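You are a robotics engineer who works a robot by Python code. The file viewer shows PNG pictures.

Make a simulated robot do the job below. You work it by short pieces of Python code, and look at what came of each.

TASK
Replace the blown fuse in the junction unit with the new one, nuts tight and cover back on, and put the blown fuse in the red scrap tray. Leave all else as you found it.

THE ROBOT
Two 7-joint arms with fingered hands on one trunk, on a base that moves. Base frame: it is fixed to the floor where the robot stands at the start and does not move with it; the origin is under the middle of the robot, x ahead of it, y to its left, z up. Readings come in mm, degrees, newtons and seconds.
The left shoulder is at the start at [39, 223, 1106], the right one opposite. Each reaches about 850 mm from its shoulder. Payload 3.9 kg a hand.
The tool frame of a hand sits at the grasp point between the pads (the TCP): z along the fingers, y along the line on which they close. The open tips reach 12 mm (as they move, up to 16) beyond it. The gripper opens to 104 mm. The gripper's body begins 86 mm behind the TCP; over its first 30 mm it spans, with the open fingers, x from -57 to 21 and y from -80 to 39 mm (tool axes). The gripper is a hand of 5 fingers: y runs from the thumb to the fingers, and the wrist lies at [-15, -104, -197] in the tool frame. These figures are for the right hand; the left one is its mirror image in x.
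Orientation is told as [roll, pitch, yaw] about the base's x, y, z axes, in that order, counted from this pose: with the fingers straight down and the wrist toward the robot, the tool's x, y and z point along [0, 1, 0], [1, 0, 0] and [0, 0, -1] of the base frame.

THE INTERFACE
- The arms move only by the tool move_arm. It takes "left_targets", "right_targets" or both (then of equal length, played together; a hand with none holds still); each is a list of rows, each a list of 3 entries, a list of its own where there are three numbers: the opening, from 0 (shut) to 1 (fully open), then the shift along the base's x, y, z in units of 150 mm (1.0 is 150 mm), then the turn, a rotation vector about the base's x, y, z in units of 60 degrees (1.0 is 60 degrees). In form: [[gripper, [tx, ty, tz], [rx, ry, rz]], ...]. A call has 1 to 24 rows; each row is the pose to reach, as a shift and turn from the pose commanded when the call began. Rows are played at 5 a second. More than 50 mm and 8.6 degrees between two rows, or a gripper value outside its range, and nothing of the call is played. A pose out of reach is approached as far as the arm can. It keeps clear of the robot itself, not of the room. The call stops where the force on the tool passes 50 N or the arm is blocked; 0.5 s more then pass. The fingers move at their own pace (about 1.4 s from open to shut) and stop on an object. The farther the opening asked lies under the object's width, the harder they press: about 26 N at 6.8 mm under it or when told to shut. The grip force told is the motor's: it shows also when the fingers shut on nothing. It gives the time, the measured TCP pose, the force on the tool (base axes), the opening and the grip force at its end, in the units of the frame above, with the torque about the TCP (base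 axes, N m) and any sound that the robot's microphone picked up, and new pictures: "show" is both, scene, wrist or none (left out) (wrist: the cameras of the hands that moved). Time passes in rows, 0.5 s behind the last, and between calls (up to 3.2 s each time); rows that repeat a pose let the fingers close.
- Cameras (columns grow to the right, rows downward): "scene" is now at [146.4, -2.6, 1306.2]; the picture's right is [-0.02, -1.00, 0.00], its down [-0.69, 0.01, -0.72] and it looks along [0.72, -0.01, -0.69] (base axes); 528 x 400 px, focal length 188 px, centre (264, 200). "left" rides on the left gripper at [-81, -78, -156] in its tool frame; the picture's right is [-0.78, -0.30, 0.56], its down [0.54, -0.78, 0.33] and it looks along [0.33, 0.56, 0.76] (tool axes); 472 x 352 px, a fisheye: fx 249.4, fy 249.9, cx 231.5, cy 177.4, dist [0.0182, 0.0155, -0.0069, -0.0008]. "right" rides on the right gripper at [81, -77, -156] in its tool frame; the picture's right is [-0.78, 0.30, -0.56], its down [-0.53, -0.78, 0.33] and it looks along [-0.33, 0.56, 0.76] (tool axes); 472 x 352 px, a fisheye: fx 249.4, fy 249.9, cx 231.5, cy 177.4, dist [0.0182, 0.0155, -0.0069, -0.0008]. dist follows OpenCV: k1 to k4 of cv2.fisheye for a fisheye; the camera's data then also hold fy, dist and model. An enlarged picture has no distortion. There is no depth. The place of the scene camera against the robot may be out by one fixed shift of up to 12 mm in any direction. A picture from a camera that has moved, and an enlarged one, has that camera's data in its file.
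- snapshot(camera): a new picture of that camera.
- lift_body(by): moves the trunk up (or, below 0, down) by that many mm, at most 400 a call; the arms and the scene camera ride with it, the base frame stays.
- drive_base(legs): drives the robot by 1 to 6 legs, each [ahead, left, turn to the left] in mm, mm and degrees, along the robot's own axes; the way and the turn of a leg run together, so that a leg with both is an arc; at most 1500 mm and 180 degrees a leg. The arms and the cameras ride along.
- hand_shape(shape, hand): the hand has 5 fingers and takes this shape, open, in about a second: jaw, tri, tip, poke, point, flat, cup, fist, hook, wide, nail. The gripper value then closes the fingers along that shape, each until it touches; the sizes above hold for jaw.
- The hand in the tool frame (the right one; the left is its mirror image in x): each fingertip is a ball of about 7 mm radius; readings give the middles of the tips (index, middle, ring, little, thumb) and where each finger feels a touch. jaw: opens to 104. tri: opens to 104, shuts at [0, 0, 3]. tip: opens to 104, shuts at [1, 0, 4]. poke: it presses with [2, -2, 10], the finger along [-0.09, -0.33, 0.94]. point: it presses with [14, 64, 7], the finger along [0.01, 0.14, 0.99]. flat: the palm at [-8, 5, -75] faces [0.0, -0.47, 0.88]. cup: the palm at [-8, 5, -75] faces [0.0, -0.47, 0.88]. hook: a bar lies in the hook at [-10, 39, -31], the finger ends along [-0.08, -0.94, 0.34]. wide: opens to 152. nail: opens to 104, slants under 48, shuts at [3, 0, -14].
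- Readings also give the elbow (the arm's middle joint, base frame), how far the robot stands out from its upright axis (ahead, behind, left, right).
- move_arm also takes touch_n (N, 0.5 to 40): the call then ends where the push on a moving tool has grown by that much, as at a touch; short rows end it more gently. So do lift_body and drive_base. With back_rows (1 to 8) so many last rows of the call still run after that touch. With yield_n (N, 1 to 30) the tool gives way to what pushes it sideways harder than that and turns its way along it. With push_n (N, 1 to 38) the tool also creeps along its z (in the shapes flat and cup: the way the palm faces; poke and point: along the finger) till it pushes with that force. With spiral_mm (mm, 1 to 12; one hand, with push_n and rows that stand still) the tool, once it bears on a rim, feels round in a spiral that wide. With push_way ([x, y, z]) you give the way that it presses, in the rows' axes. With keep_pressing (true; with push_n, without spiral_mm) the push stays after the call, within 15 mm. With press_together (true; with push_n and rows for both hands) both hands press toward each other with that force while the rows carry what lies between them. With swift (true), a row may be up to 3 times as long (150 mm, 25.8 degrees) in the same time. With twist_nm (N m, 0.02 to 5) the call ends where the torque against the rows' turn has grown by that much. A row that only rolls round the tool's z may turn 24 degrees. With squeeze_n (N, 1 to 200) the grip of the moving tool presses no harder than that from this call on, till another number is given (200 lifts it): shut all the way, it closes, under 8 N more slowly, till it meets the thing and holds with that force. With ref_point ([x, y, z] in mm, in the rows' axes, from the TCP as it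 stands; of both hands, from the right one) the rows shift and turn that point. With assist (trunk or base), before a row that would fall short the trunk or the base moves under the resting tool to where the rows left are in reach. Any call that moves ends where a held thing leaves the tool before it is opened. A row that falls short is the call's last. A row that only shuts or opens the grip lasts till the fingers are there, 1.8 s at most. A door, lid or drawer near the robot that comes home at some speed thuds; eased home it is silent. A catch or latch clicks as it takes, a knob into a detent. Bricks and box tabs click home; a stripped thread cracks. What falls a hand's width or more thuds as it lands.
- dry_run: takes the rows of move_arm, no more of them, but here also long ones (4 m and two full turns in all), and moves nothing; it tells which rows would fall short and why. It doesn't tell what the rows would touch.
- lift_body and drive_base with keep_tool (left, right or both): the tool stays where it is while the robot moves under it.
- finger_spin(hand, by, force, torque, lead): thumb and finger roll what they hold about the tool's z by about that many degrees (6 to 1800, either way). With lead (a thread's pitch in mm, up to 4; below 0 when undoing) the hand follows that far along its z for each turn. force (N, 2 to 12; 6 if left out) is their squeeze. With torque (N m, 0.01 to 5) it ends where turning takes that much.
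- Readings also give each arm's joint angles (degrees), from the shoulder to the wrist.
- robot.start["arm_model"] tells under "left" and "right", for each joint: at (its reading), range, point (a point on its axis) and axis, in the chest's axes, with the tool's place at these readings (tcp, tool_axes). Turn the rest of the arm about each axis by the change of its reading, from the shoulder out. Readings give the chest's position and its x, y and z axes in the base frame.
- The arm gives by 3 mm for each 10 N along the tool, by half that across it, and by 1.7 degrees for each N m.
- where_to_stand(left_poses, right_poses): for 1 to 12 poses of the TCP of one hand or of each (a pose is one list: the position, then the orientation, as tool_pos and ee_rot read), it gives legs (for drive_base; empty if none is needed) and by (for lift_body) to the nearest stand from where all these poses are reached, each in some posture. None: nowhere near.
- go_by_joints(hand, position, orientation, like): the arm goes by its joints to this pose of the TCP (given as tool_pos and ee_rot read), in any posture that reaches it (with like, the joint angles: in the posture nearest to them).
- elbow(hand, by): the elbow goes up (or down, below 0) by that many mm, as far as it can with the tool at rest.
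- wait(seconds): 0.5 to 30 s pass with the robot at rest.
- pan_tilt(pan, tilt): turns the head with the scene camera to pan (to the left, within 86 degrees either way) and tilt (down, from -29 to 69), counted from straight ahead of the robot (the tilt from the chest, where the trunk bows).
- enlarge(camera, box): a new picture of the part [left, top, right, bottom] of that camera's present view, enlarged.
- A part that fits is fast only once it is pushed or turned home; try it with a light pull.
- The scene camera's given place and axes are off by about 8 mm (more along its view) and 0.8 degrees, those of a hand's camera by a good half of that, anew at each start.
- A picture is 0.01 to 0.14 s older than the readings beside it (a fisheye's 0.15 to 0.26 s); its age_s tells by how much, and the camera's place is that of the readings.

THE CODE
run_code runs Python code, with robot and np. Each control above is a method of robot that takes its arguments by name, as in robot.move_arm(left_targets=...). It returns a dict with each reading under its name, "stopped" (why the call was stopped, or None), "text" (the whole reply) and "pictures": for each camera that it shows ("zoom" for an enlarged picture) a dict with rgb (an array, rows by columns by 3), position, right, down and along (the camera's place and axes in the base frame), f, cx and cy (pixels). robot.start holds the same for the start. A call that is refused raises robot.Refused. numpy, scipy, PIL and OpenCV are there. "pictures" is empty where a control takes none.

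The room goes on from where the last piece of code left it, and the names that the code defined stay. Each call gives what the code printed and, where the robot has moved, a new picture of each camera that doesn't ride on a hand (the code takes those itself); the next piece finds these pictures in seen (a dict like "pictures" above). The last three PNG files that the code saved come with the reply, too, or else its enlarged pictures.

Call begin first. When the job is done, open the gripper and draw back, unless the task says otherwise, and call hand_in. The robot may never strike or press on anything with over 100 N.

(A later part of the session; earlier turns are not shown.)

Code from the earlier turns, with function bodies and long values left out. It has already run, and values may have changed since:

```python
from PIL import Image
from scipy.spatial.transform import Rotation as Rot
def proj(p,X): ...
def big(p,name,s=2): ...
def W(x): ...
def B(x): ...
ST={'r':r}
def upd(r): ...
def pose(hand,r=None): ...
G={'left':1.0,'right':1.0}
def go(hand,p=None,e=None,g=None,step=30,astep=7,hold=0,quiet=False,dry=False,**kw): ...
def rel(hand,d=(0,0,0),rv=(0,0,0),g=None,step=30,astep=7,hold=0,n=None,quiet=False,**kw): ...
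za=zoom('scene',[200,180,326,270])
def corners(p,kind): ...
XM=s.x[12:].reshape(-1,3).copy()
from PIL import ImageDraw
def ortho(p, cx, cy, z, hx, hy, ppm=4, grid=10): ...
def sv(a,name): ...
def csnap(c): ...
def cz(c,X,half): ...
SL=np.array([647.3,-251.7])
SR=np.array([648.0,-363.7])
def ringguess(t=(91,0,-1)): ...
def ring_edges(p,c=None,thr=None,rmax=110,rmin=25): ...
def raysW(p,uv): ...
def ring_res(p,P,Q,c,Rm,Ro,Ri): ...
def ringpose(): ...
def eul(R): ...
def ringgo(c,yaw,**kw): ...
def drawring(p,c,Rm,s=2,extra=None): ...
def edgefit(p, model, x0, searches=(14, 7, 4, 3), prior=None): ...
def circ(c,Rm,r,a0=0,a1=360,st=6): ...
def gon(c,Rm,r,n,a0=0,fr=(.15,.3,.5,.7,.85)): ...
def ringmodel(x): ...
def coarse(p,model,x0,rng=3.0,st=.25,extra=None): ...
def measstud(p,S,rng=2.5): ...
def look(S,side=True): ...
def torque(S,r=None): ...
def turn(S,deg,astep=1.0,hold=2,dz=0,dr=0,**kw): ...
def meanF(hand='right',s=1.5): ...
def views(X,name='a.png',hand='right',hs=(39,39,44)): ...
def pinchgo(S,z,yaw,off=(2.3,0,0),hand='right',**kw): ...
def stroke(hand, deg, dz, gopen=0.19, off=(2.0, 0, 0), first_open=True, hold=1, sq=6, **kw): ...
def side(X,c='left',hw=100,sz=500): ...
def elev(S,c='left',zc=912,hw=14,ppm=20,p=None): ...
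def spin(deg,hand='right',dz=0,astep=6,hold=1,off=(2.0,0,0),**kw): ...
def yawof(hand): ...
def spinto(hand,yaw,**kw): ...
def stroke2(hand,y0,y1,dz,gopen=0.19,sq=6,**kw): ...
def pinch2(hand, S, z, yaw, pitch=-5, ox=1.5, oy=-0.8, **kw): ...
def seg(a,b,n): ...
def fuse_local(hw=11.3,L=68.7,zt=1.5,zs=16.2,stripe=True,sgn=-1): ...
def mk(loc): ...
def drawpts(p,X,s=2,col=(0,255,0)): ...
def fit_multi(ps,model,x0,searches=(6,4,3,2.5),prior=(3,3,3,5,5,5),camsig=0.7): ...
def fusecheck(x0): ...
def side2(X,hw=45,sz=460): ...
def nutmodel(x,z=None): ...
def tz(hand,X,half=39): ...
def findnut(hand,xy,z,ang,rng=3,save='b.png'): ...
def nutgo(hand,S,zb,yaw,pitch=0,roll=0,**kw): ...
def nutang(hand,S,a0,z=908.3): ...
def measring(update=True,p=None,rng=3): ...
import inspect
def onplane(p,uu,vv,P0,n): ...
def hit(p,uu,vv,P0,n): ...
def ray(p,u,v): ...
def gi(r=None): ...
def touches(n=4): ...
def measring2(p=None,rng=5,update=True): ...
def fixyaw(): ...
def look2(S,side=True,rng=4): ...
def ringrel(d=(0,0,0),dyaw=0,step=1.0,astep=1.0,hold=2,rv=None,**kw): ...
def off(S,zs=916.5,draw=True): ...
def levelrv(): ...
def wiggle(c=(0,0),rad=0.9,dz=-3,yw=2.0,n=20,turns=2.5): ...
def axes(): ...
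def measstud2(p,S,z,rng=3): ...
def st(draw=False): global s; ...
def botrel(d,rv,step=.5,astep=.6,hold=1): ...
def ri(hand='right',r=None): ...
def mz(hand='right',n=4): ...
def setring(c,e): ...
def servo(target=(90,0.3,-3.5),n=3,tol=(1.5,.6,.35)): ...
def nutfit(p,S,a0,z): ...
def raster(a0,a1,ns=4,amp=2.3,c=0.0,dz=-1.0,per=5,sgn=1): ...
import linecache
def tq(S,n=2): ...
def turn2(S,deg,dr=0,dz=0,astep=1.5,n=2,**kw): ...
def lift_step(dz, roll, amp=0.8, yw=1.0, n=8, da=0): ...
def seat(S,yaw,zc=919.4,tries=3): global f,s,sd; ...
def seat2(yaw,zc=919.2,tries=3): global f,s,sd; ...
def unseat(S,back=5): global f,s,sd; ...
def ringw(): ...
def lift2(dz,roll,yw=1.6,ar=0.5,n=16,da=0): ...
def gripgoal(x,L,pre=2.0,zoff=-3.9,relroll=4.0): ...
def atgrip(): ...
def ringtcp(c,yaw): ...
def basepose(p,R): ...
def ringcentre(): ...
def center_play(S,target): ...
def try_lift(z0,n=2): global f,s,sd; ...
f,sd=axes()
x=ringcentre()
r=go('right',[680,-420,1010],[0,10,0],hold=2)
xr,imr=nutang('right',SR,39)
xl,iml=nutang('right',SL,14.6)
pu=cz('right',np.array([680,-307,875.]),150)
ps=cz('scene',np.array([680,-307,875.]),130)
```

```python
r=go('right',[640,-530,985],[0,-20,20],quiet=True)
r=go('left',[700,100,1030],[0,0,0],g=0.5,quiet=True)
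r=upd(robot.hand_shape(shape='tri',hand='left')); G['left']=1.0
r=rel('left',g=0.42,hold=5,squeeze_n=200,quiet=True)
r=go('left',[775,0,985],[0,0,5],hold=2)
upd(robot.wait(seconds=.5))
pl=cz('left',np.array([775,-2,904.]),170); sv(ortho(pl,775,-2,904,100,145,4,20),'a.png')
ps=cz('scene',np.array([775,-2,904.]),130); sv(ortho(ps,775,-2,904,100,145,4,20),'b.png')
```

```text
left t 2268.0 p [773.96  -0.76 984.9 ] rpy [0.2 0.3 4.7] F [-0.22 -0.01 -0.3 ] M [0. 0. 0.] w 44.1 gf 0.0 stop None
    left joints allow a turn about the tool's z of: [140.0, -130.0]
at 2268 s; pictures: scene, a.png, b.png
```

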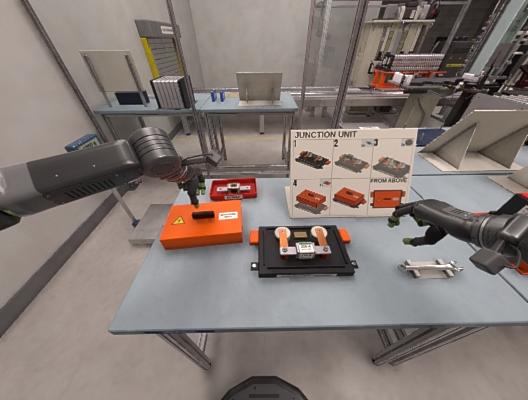

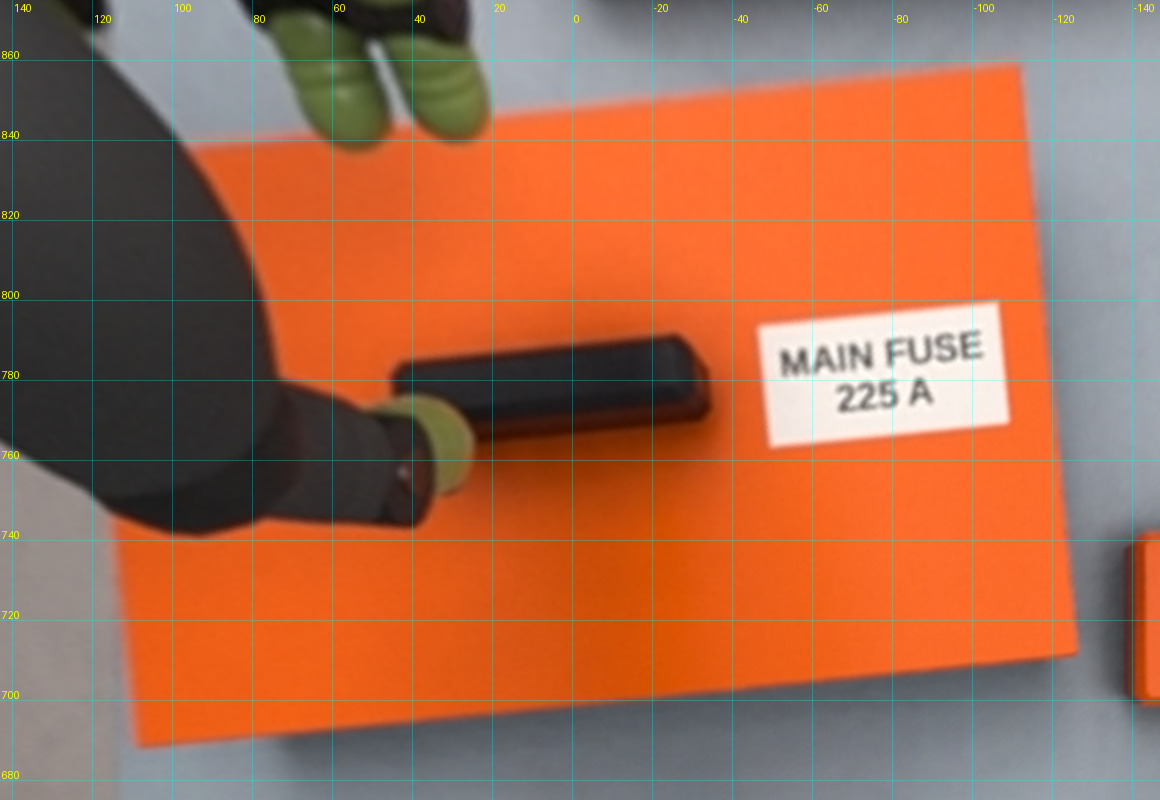

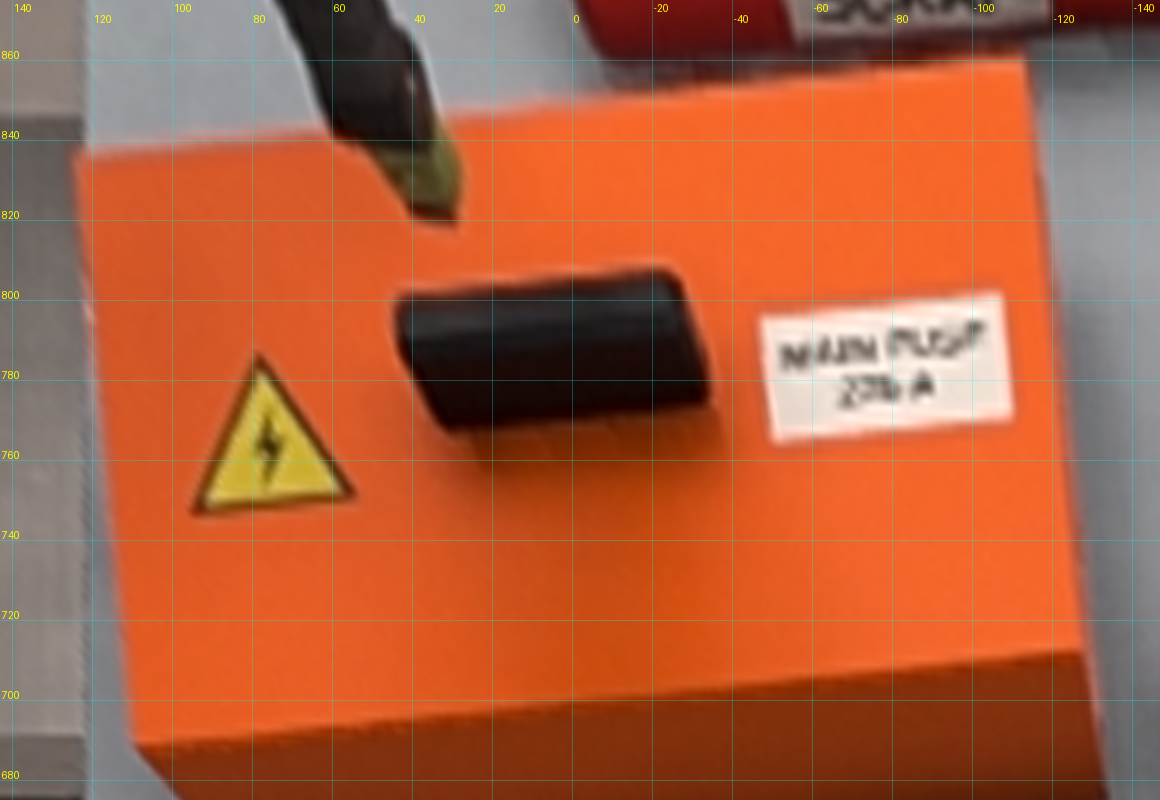

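```python
import inspect
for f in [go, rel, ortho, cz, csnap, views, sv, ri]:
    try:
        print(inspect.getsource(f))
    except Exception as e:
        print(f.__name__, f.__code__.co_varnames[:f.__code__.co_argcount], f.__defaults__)
upd(robot.wait(seconds=.5))
print(pose('left'), pose('right'))
ps=csnap('scene'); pl=csnap('left')
sv(ortho(ps,773.8,-1.4,904,120,150,2.5,50),'o_s')
sv(ortho(pl,773.8,-1.4,904,120,150,2.5,50),'o_l')
```

```text
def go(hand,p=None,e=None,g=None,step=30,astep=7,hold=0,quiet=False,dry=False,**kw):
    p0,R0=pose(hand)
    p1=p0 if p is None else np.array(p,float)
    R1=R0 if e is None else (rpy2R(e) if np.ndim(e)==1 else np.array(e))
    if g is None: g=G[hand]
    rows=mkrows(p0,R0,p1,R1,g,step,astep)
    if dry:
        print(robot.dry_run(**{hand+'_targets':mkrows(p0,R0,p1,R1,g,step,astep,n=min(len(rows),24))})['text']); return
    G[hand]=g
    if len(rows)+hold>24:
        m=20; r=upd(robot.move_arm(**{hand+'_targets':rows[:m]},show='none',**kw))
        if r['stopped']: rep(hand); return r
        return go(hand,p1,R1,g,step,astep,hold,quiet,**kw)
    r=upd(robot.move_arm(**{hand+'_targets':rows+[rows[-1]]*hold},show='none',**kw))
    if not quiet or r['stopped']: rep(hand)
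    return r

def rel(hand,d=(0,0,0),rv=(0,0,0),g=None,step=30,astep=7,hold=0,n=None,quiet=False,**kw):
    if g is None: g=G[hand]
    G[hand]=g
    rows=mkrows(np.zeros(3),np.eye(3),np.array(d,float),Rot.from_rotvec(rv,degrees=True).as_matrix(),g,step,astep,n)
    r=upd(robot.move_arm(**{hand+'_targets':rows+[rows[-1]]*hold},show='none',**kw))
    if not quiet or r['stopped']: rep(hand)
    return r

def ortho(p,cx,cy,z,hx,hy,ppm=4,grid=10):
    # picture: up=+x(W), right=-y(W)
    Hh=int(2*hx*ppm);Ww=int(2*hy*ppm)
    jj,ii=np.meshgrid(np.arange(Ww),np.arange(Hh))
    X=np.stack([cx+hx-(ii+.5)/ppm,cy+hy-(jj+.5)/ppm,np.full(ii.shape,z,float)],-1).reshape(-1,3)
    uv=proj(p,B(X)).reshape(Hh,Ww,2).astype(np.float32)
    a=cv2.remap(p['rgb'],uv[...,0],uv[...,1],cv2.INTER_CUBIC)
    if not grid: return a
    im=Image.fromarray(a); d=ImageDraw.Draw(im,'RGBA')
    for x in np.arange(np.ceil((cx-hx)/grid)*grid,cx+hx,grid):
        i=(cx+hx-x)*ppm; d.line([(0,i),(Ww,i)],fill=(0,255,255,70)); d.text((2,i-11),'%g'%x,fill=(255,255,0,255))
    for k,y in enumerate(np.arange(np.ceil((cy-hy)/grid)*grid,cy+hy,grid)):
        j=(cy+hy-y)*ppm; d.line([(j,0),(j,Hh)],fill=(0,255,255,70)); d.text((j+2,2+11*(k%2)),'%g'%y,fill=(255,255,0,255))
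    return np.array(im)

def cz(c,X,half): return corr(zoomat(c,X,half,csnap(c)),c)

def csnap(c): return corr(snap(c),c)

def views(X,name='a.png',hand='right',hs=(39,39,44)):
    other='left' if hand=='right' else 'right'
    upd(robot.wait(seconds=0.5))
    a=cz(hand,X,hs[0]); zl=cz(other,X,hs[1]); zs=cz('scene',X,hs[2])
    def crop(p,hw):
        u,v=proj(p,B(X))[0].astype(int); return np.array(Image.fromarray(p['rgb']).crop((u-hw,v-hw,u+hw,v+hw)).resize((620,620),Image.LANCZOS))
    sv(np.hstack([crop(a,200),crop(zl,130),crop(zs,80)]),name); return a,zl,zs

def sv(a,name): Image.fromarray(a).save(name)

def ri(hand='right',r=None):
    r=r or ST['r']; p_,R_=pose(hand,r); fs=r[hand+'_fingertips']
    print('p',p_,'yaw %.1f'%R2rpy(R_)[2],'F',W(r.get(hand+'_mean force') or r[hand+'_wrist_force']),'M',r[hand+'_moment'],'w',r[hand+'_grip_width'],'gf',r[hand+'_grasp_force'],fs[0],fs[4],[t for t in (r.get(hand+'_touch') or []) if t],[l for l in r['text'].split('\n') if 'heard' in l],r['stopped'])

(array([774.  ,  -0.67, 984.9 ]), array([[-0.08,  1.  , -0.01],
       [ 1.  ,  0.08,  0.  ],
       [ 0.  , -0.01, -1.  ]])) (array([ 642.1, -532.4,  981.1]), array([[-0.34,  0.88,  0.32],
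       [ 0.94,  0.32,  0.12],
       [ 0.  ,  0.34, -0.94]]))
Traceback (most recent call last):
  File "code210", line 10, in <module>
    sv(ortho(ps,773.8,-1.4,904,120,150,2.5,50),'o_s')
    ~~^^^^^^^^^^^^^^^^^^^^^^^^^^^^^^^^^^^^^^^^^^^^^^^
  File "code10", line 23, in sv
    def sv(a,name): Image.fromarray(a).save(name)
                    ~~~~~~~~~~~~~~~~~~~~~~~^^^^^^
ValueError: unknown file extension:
at 2269 s; pictures: scene
```

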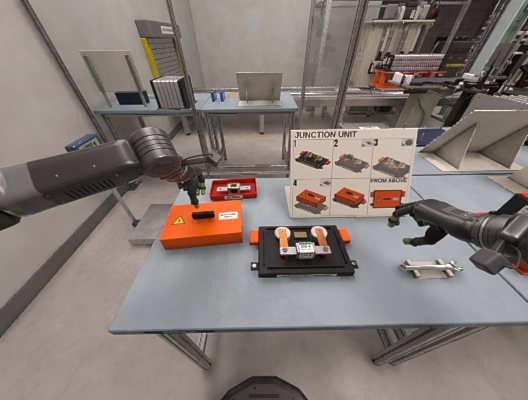

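```python
sv(ortho(cz('scene',(773.8,-1.4,904),170),773.8,-1.4,904,120,150,2.5,50),'o_s.png')
sv(np.hstack([ortho(pl,773.8,-1.4,904,120,150,2.0,50),ortho(pl,773.8,-1.4,926,120,150,2.0,50)]),'o_l.png')
z=cz('scene',(900,-450,1000),220); sv(z['rgb'],'board.png')
```

```text
at 2269 s; pictures: o_s.png, o_l.png, board.png
```

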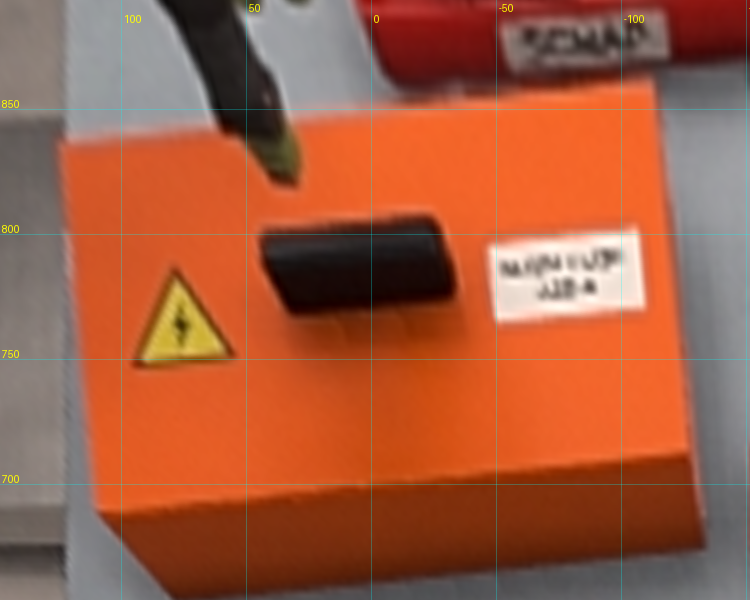

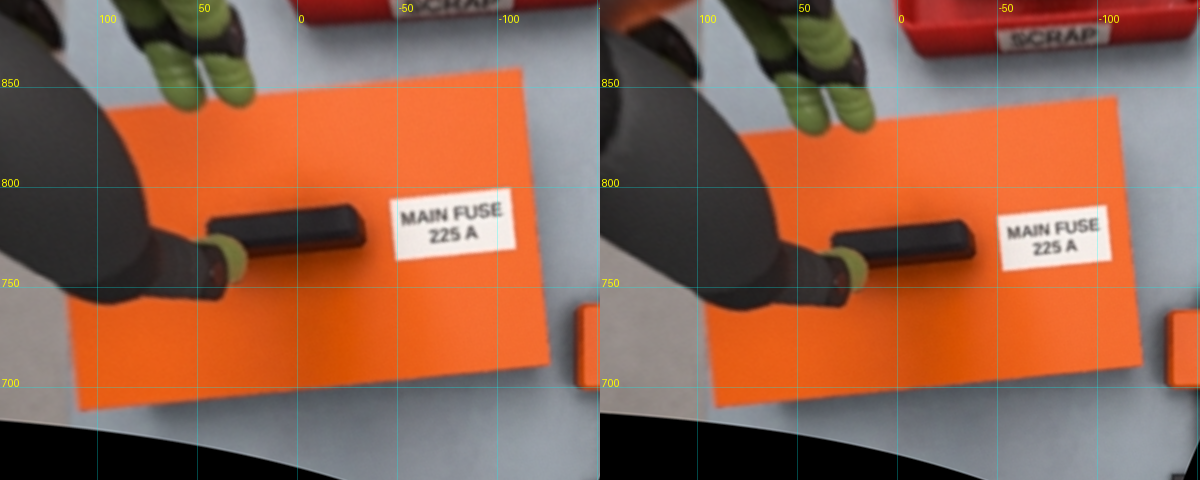

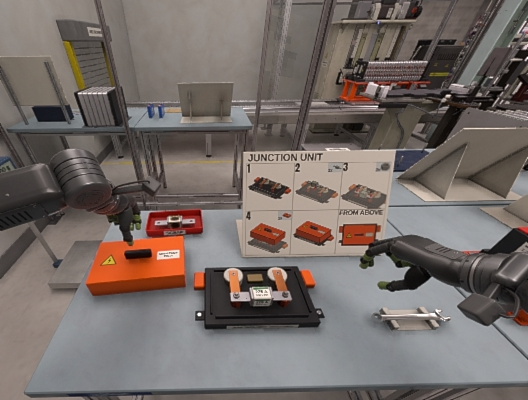

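```python
r=robot.enlarge(camera='scene',box=[286,124,422,222]); z=r['pictures']['zoom']; sv(np.array(Image.fromarray(z['rgb']).resize((1056,int(1056*z['rgb'].shape[0]/z['rgb'].shape[1])),Image.LANCZOS)),'board.png')
r=robot.enlarge(camera='scene',box=[240,205,370,290]); z=r['pictures']['zoom']; sv(np.array(Image.fromarray(z['rgb']).resize((1056,int(1056*z['rgb'].shape[0]/z['rgb'].shape[1])),Image.LANCZOS)),'unit.png')
sv(za['rgb'],'za.png')
print(ST['r']['text'])
```

```text
t: 2269.0
left_tool_pos: [705.7, 317.9, 984.9]
left_ee_rot: [0.2, 0.3, 29.0]
left_wrist_force: [-0.6, -0.1, 0.4]
left_mean force: [0.11, 0.1, -0.19]
left_moment: [-0.01, -0.01, -0.01]
left_grip_width: 44.1
left_grasp_force: 0.0
left_shape: tri
left_fingertips: [[-7.1, 29.0, 5.1], [8.6, 29.1, 3.8], [25.3, -6.8, -56.7], [35.8, -7.7, -62.1], [-0.4, -29.5, 2.7]]
left_joint angles: [98.5, 43.5, -91.0, 99.6, 61.3, -74.7, 64.8]
left_elbow: [338.5, 422.3, 1174.0]
right_tool_pos: [804.3, -221.0, 981.1]
right_ee_rot: [0.0, -20.1, 44.3]
right_wrist_force: [0.1, -0.3, -0.7]
right_mean force: [-0.04, -0.09, -0.19]
right_moment: [0.01, 0.03, 0.0]
right_grip_width: 32.4
right_grasp_force: 0.1
right_shape: tri
right_fingertips: [[8.7, 23.2, 4.2], [-9.0, 22.0, 4.1], [-24.8, -6.9, -56.3], [-36.5, -8.0, -62.5], [0.1, -24.6, 3.6]]
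right_joint angles: [101.2, 95.8, -101.0, 126.4, -109.5, 32.4, -159.7]
right_elbow: [504.4, -583.6, 1143.2]
trunk travel left (down, up): [-266.0, 125.0]
robot x, y, heading: [268.4, -89.5, 24.4]
stands out: [631.0, 386.0, 500.0, 618.0]
chest position: [256.5, -92.1, 1150.8]
chest axes: [[0.9097, 0.411, -0.0586], [-0.4117, 0.9113, 0.0009], [0.0538, 0.0233, 0.9983]]
head pan, tilt: [-1.1, 37.8]
at 2269 s; pictures: board.png, unit.png, za.png
```

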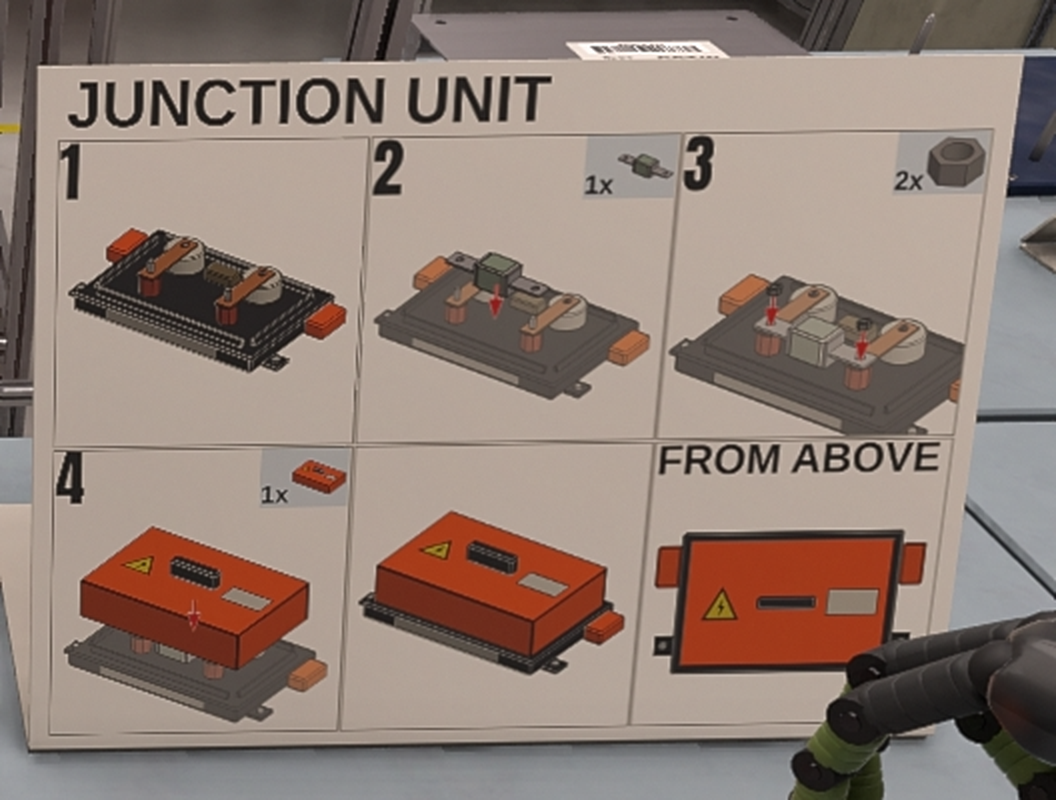

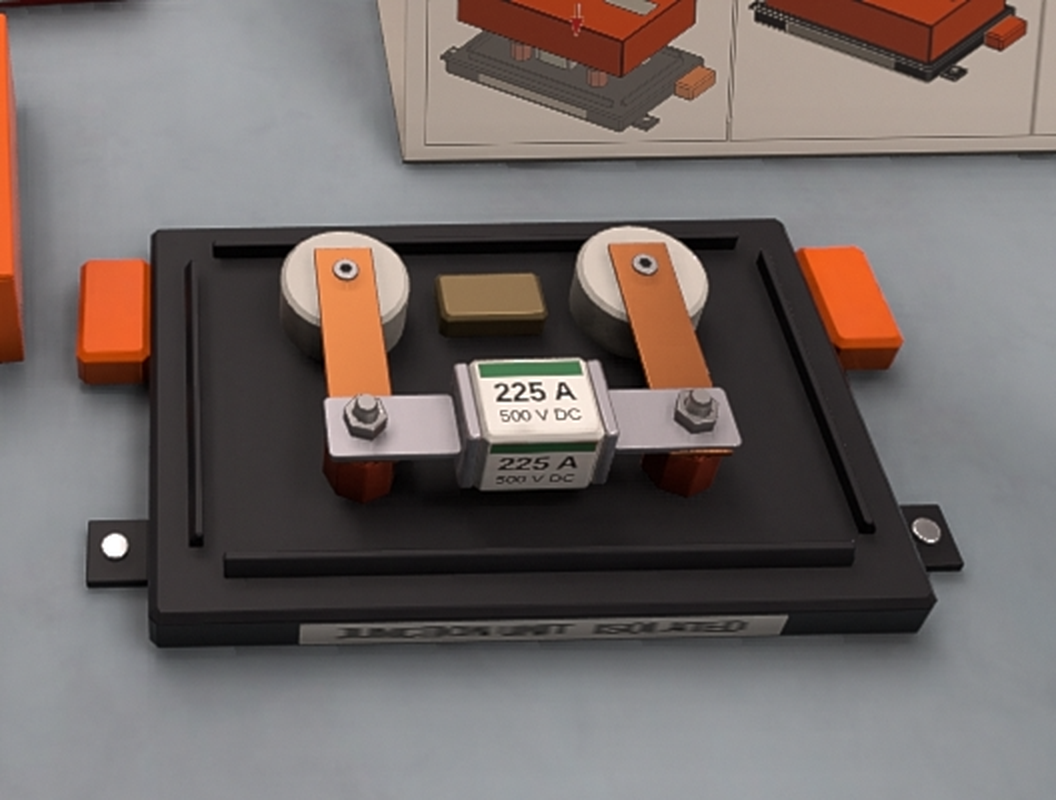

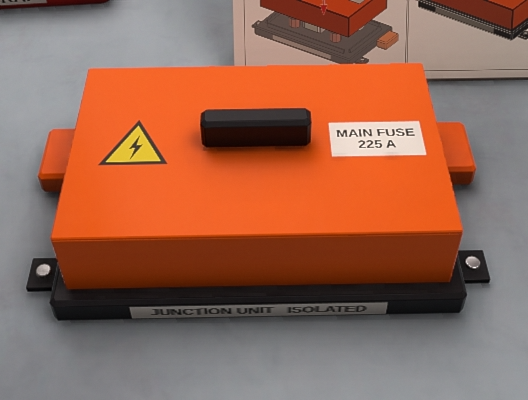

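```python
go('left',(679.7,-307.6,1010),[0,0,0],dry=True)
go('left',(679.7,-307.6,938),[0,0,0],dry=True)
r=go('left',(773.8,-1.4,945),[0,0,5.5],step=15,touch_n=4)
ri('left')
upd(robot.wait(seconds=.5))
a=cz('left',(773.8,-1.4,920),50); b=cz('scene',(773.8,-1.4,920),70)
sv(np.hstack([np.array(Image.fromarray(a['rgb']).resize((708,528))),np.array(Image.fromarray(b['rgb']).resize((697,528)))]),'a.png')
```

```text
every row is in reach
left fingertips at the last pose, as now bent (base frame): [[776.0, 5.0, 1006.0], [769.0, 20.0, 1006.0], [729.0, 20.0, 1066.0], [724.0, 29.0, 1072.0], [720.0, -12.0, 1007.0]]
every row is in reach
left fingertips at the last pose, as now bent (base frame): [[776.0, 5.0, 934.0], [769.0, 20.0, 934.0], [729.0, 20.0, 994.0], [724.0, 29.0, 1000.0], [720.0, -12.0, 935.0]]
left t 2271.0 p [774.8   -0.59 944.1 ] rpy [0.3 0.  5.6] F [ 1.04 -0.36  0.2 ] M [-0.03  0.01  0.01] w 44.1 gf 0.0 stop None
    left joints allow a turn about the tool's z of: [140.0, -130.0]
p [774.8   -0.59 944.1 ] yaw 5.6 F [ 1.04 -0.36  0.2 ] M [-0.03, 0.0, 0.01] w 44.1 gf 0.0 [-7.1, 29.0, 5.1] [-0.4, -29.5, 2.7] [] [] None
at 2272 s; pictures: scene, a.png
```

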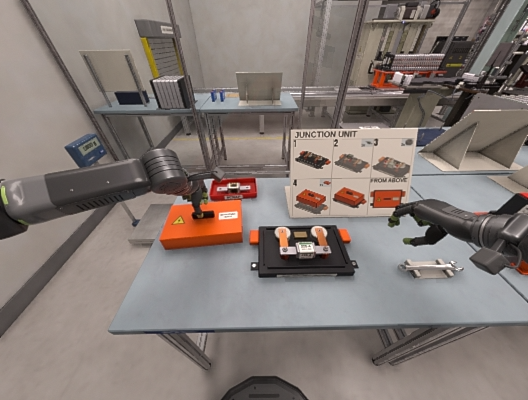

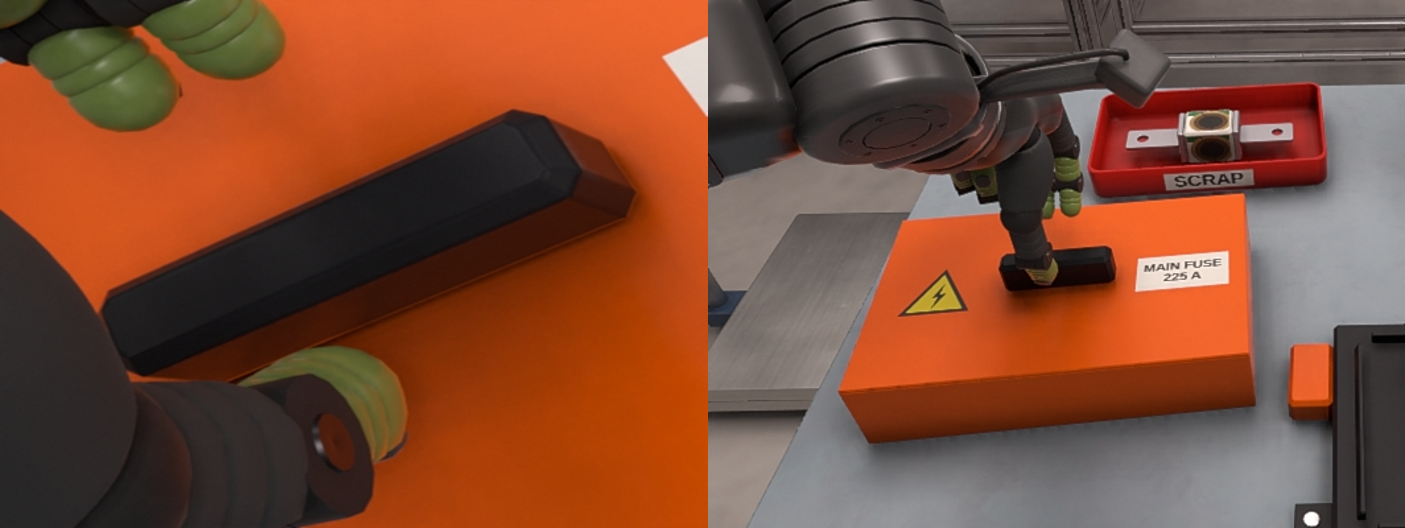

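```python
sv(np.hstack([ortho(a,773.8,-1.4,926,30,50,7,10),ortho(a,773.8,-1.4,904,30,50,7,10)]),'o_l.png')
r=go('left',(773.8,-1.4,920),[0,0,5.5],step=8,touch_n=3)
upd(robot.wait(seconds=.5)); ri('left')
a=cz('left',(773.8,-1.4,920),50); b=cz('scene',(773.8,-1.4,920),50)
sv(np.hstack([np.array(Image.fromarray(a['rgb']).resize((708,528))),np.array(Image.fromarray(b['rgb']).resize((697,528)))]),'a.png')
```

```text
left t 2272.9 p [773.06  -0.8  921.4 ] rpy [-0.2 -0.5  5.6] F [ 0.18 -0.08 -0.2 ] M [-0.03  0.03  0.  ] w 44.1 gf 0.1 stop None
    left joints allow a turn about the tool's z of: [150.0, -140.0]
p [772.97  -0.76 921.5 ] yaw 5.6 F [-0.1  -0.1  -0.06] M [0.0, -0.01, 0.01] w 44.1 gf 0.1 [-7.1, 29.0, 5.1] [-0.4, -29.5, 2.7] [] [] None
at 2273 s; pictures: scene, o_l.png, a.png
```

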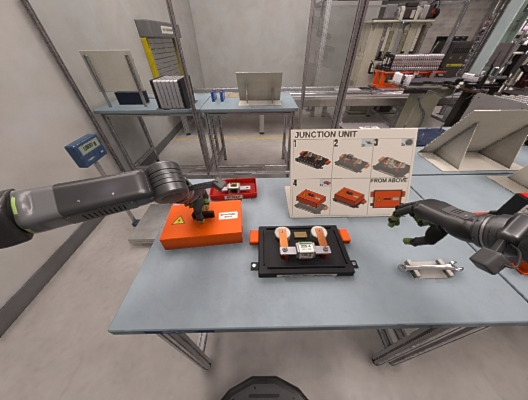

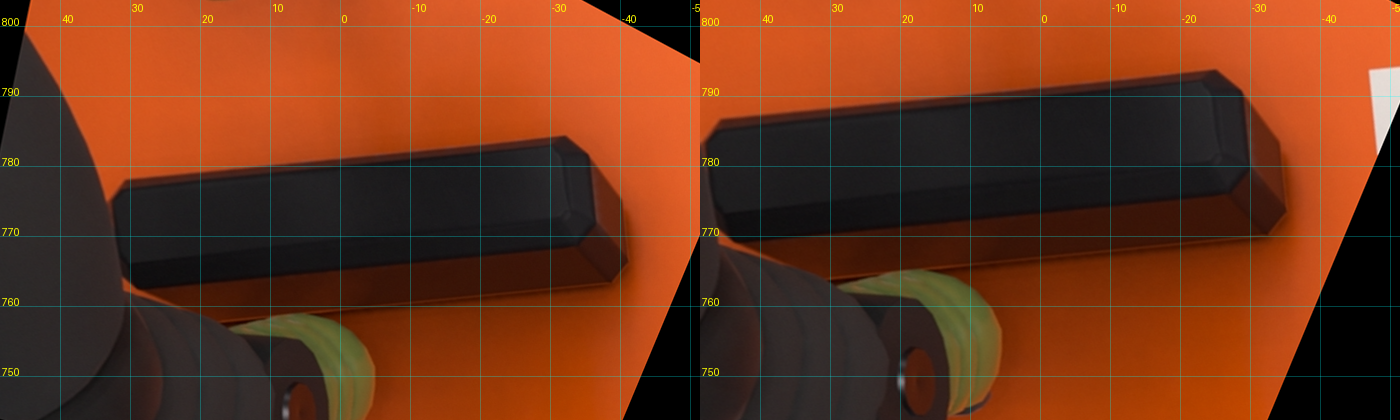

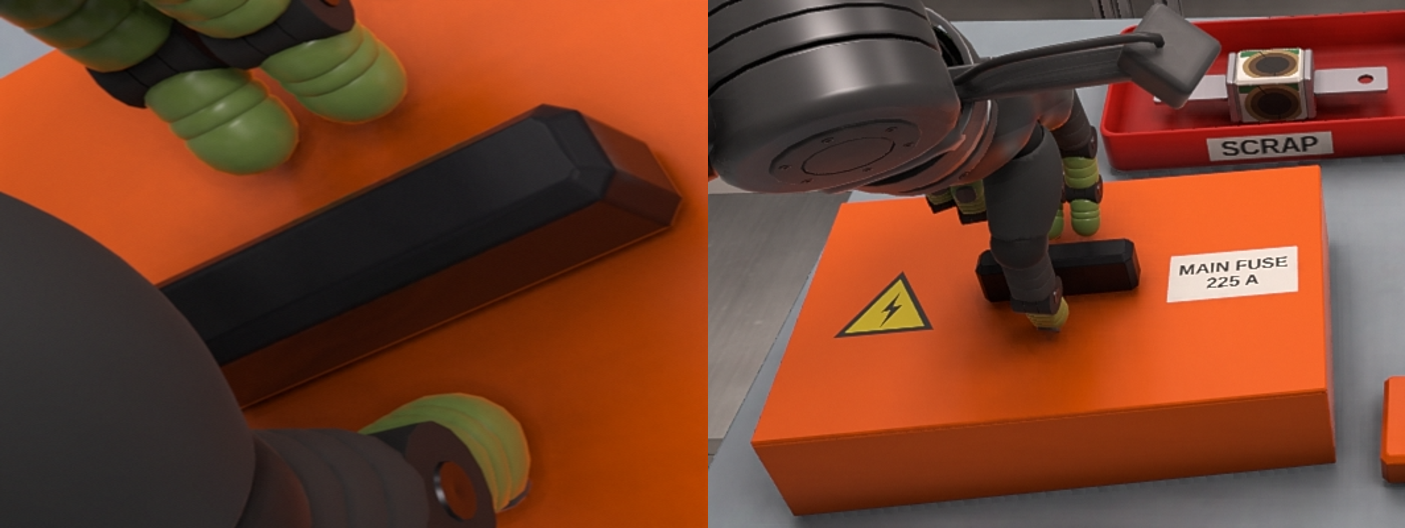

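```python
r=rel('left',(1.4,-0.8,-2.2),n=2,touch_n=3)
r=rel('left',g=0.2,n=2,squeeze_n=15)
r=rel('left',g=0.0,n=2,hold=4,squeeze_n=15)
upd(robot.wait(seconds=.5)); ri('left')
print(ST['r']['left_fingertips'])
a=cz('left',(773.8,-1.4,920),50); b=cz('scene',(773.8,-1.4,920),50)
sv(np.hstack([np.array(Image.fromarray(a['rgb']).resize((708,528))),np.array(Image.fromarray(b['rgb']).resize((697,528)))]),'a.png')
```

```text
left t 2274.3 p [773.59  -2.79 919.1 ] rpy [-0.2 -0.4  5.6] F [-0.1   0.26 -0.2 ] M [ 0.01 -0.04  0.02] w 44.1 gf 0.1 stop None
    left joints allow a turn about the tool's z of: [140.0, -140.0]
left t 2275.9 p [773.5   -2.75 919.1 ] rpy [-0.2 -0.4  5.6] F [-0.88 -0.48  0.1 ] M [ 0.03 -0.01 -0.02] w 20.5 gf 0.0 stop None
    left joints allow a turn about the tool's z of: [140.0, -140.0]
left t 2277.9 p [773.76  -2.65 918.8 ] rpy [-0.2 -0.4  5.5] F [-0.19  0.31  0.4 ] M [ 0.02  0.01 -0.04] w 12.8 gf 15.0 stop None
    left_touch: [[-9.2, 7.9, 2.8], [9.3, 7.9, 3.3], -, -, [-0.6, -8.8, 3.2]]
    left joints allow a turn about the tool's z of: [140.0, -140.0]
p [773.72  -2.74 918.9 ] yaw 5.6 F [-0.53 -0.17 -0.22] M [0.01, 0.03, 0.0] w 12.4 gf 15.1 [-9.7, 13.5, 2.6] [-0.2, -13.4, 3.2] [[-9.0, 7.8, 2.8], [8.6, 8.1, 4.1], [0.4, -7.9, 3.2]] [] None
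[[-9.7, 13.5, 2.6], [9.7, 11.4, 3.9], [24.8, -5.5, -66.0], [37.3, -5.0, -71.0], [-0.2, -13.4, 3.2]]
at 2278 s; pictures: scene, a.png
```

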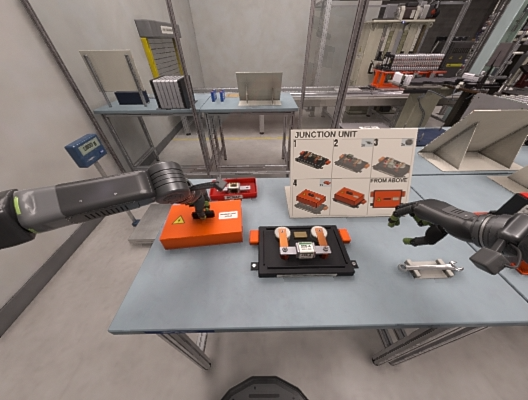

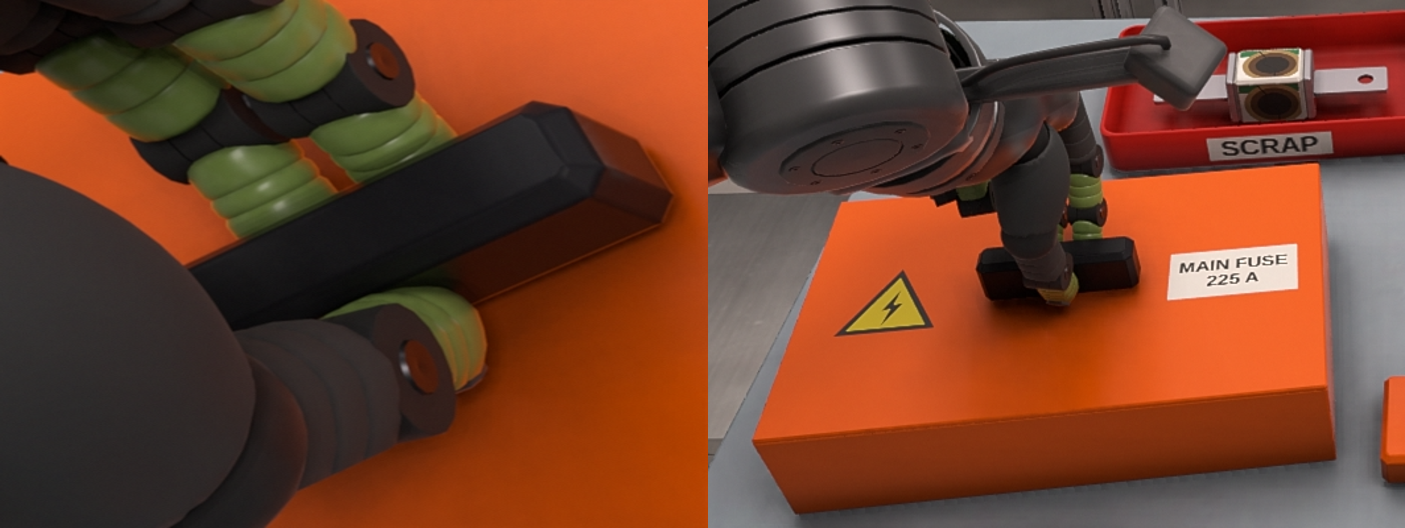

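```python
print(XM)
print({k:W(np.array(v)) for k,v in XM.items()} if isinstance(XM,dict) else W(np.array(XM)))
PH0=pose('left'); 
c0l=csnap('left'); c0s=cz('scene',(773.8,-1.4,904),90)
sv(c0l['rgb'],'a.png'); sv(c0s['rgb'],'b.png')
```

```text
[[ 727.75   76.78  924.84]
 [ 691.04   79.52  924.98]
 [ 705.66   47.58  924.96]
 [ 779.91  -37.99  925.1 ]
 [ 752.34  -50.6   924.94]
 [ 777.44 -105.76  925.01]
 [ 805.09  -93.14  925.12]]
[[ 694.87 -229.51  924.84]
 [ 662.54 -211.9   924.98]
 [ 662.72 -247.02  924.96]
 [ 695.18 -355.57  925.1 ]
 [ 664.87 -355.71  924.94]
 [ 665.04 -416.32  925.01]
 [ 695.43 -416.2   925.12]]
at 2278 s; pictures: a.png, b.png
```

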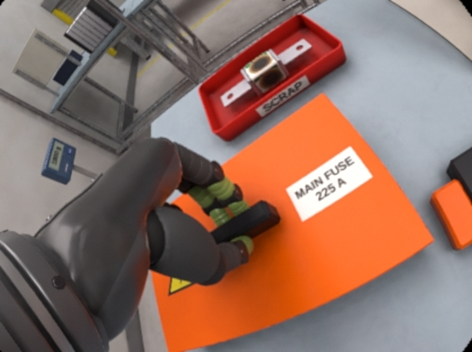

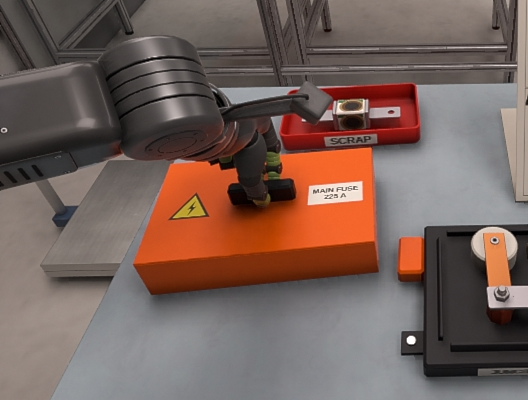

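```python
HX,HY,HZ=74.5,118.5,54
C0=np.array([679.7,-307.6,925.]); R00=Rot.from_euler('z',0.2,degrees=True).as_matrix()
MK=(W(np.array(XM))-C0)@R00; MK[:,2]=0
def cov_lines():
    t=np.array([[HX,HY,0],[HX,-HY,0],[-HX,-HY,0],[-HX,HY,0]],float); b=t+[0,0,-HZ]
    L=[(t[i],t[(i+1)%4]) for i in range(4)]+[(b[i],b[(i+1)%4]) for i in range(4)]+[(t[i],b[i]) for i in range(4)]
    L+=[(MK[i],MK[(i+1)%3]) for i in range(3)]+[(MK[3+i],MK[3+(i+1)%4]) for i in range(4)]
    return L
def cov_over(p,c,R,s=2,col=(0,255,255,200)):
    im=Image.fromarray(p['rgb']).resize((p['rgb'].shape[1]*s,p['rgb'].shape[0]*s),Image.LANCZOS); d=ImageDraw.Draw(im,'RGBA')
    for a_,b_ in cov_lines():
        X=np.linspace(a_,b_,30)@R.T+c; uv=(proj(p,B(X))+.5)*s-.5
        for k in range(0,29,2): d.line([tuple(uv[k]),tuple(uv[k+1])],fill=col)
    return np.array(im)
cB=np.array([773.8,-1.4,904.]); RB=Rot.from_euler('z',5.5,degrees=True).as_matrix()
sv(cov_over(c0l,cB,RB,3),'a.png'); sv(cov_over(c0s,cB,RB,2),'b.png')
r=rel('left',(0,0,15),step=4,squeeze_n=15)
upd(robot.wait(seconds=.8)); ri('left')
c1l=csnap('left')
sv(np.hstack([c0l['rgb'],c1l['rgb'],np.clip(np.abs(c0l['rgb'].astype(int)-c1l['rgb'])*3,0,255).astype(np.uint8)]),'c.png')
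```

```text
left t 2279.6 p [775.55  -2.58 933.2 ] rpy [-0.3 -0.4  5.6] F [ 0.6  -0.38 -2.9 ] M [-0.02  0.01 -0.01] w 12.3 gf 15.1 stop None
    left_touch: [[-8.8, 7.8, 2.9], [9.7, 7.6, 4.1], -, -, [0.5, -7.9, 3.3]]
    left joints allow a turn about the tool's z of: [140.0, -140.0]
p [775.59  -2.49 932.7 ] yaw 5.6 F [ 0.02  0.48 -2.53] M [0.02, -0.01, -0.01] w 12.4 gf 15.2 [-7.7, 13.4, 4.5] [-0.2, -13.4, 3.2] [[-7.9, 7.8, 4.0], [8.5, 8.0, 4.2], [-0.1, -7.9, 3.4]] [] None
at 2280 s; pictures: scene, a.png, b.png, c.png
```

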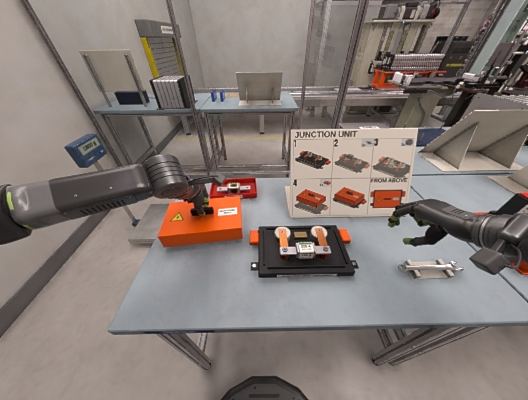

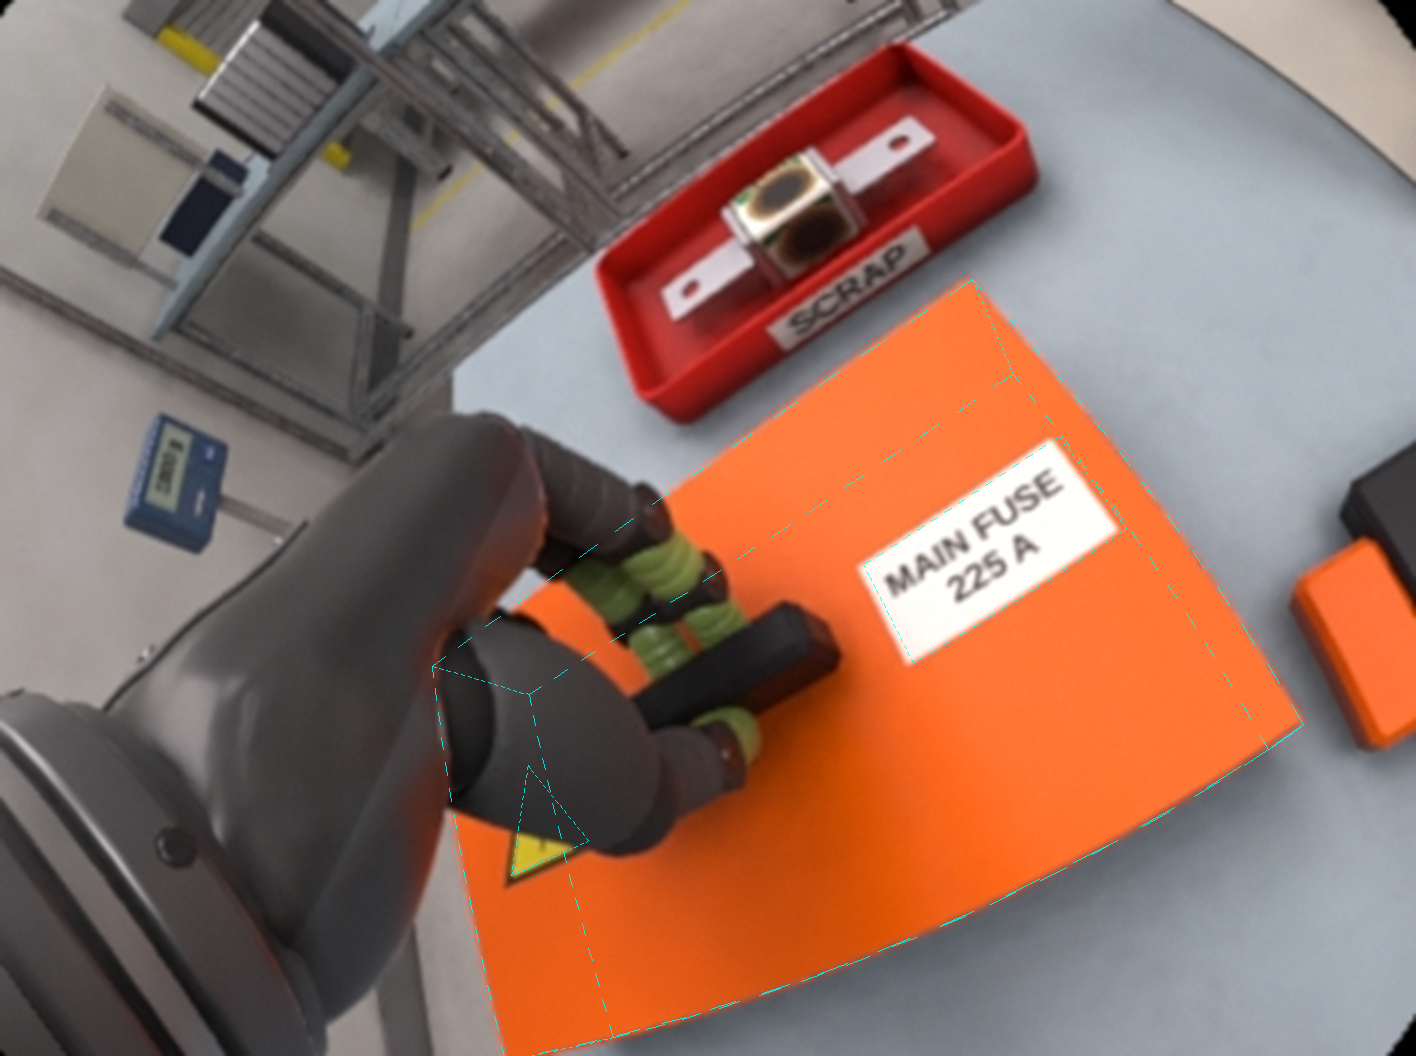

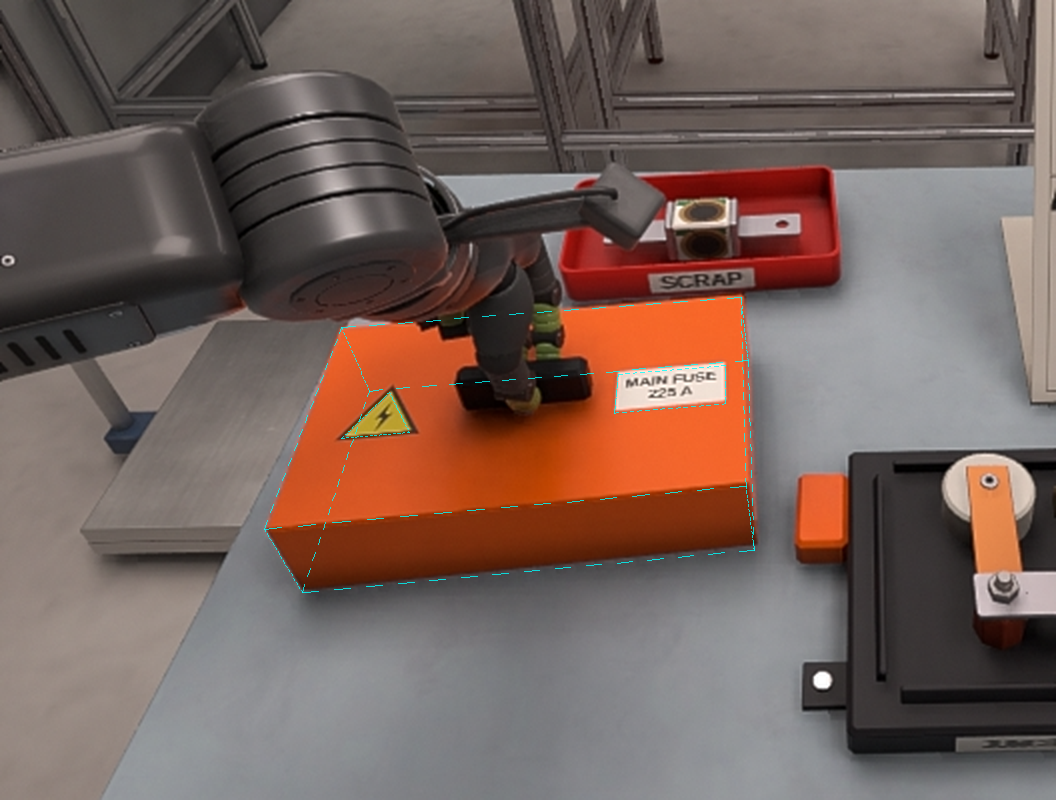

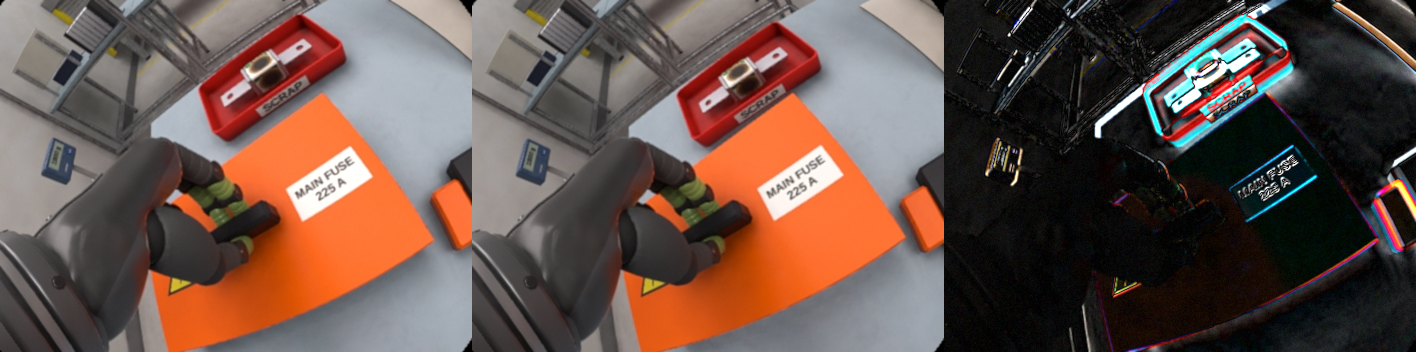

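```python
r=go('left',(770,-5,1015),[0,0,5.5],step=12,squeeze_n=15)
if not r['stopped']:
    r=go('left',(679.7,-308.8,1015),[0,0,0.2],step=15,squeeze_n=15)
upd(robot.wait(seconds=1)); ri('left')
ph,Rh=pose('left')
Trel=PH0[1].T@(cB-PH0[0]); Rrel=PH0[1].T@RB
c=ph+Rh@Trel; R=Rh@Rrel; print(c,Rot.from_matrix(R).as_euler('xyz',degrees=True))
cl=csnap('left'); cs=cz('scene',(680,-307,940),85); cr=csnap('right')
sv(cov_over(cl,c,R,2),'a.png'); sv(cov_over(cs,c,R,2),'b.png'); sv(cov_over(cr,c,R,2),'c.png')
```

```text
left t 2282.1 p [ 769.9    -4.64 1016.3 ] rpy [-0.2  0.1  5.6] F [-0.07  0.58 -2.5 ] M [-0.01  0.03 -0.03] w 12.4 gf 15.0 stop None
    left_touch: [[-7.9, 7.4, 3.4], [8.9, 8.1, 4.4], -, -, [0.0, -9.1, 2.9]]
    left joints allow a turn about the tool's z of: [140.0, -130.0]
left t 2287.1 p [ 680.14 -308.41 1014.8 ] rpy [0.  0.1 0.3] F [-0.17  0.84 -2.7 ] M [ 0.02 -0.01  0.02] w 12.3 gf 15.3 stop None
    left_touch: [[-8.4, 9.0, 3.3], [8.8, 7.7, 3.6], -, -, [0.7, -8.0, 3.1]]
    left joints allow a turn about the tool's z of: [150.0, -60.0]
p [ 680.18 -308.32 1014.7 ] yaw 0.3 F [ 0.1   0.1  -2.49] M [-0.01, -0.02, -0.02] w 12.7 gf 15.5 [-7.4, 12.0, 2.9] [0.5, -12.6, 3.0] [[-8.2, 7.7, 2.9], [9.3, 7.3, 3.6], [1.6, -8.3, 2.6]] [] None
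[ 680.25 -306.94  999.8 ] [0.2 0.5 0.2]
at 2288 s; pictures: scene, a.png, b.png, c.png
```

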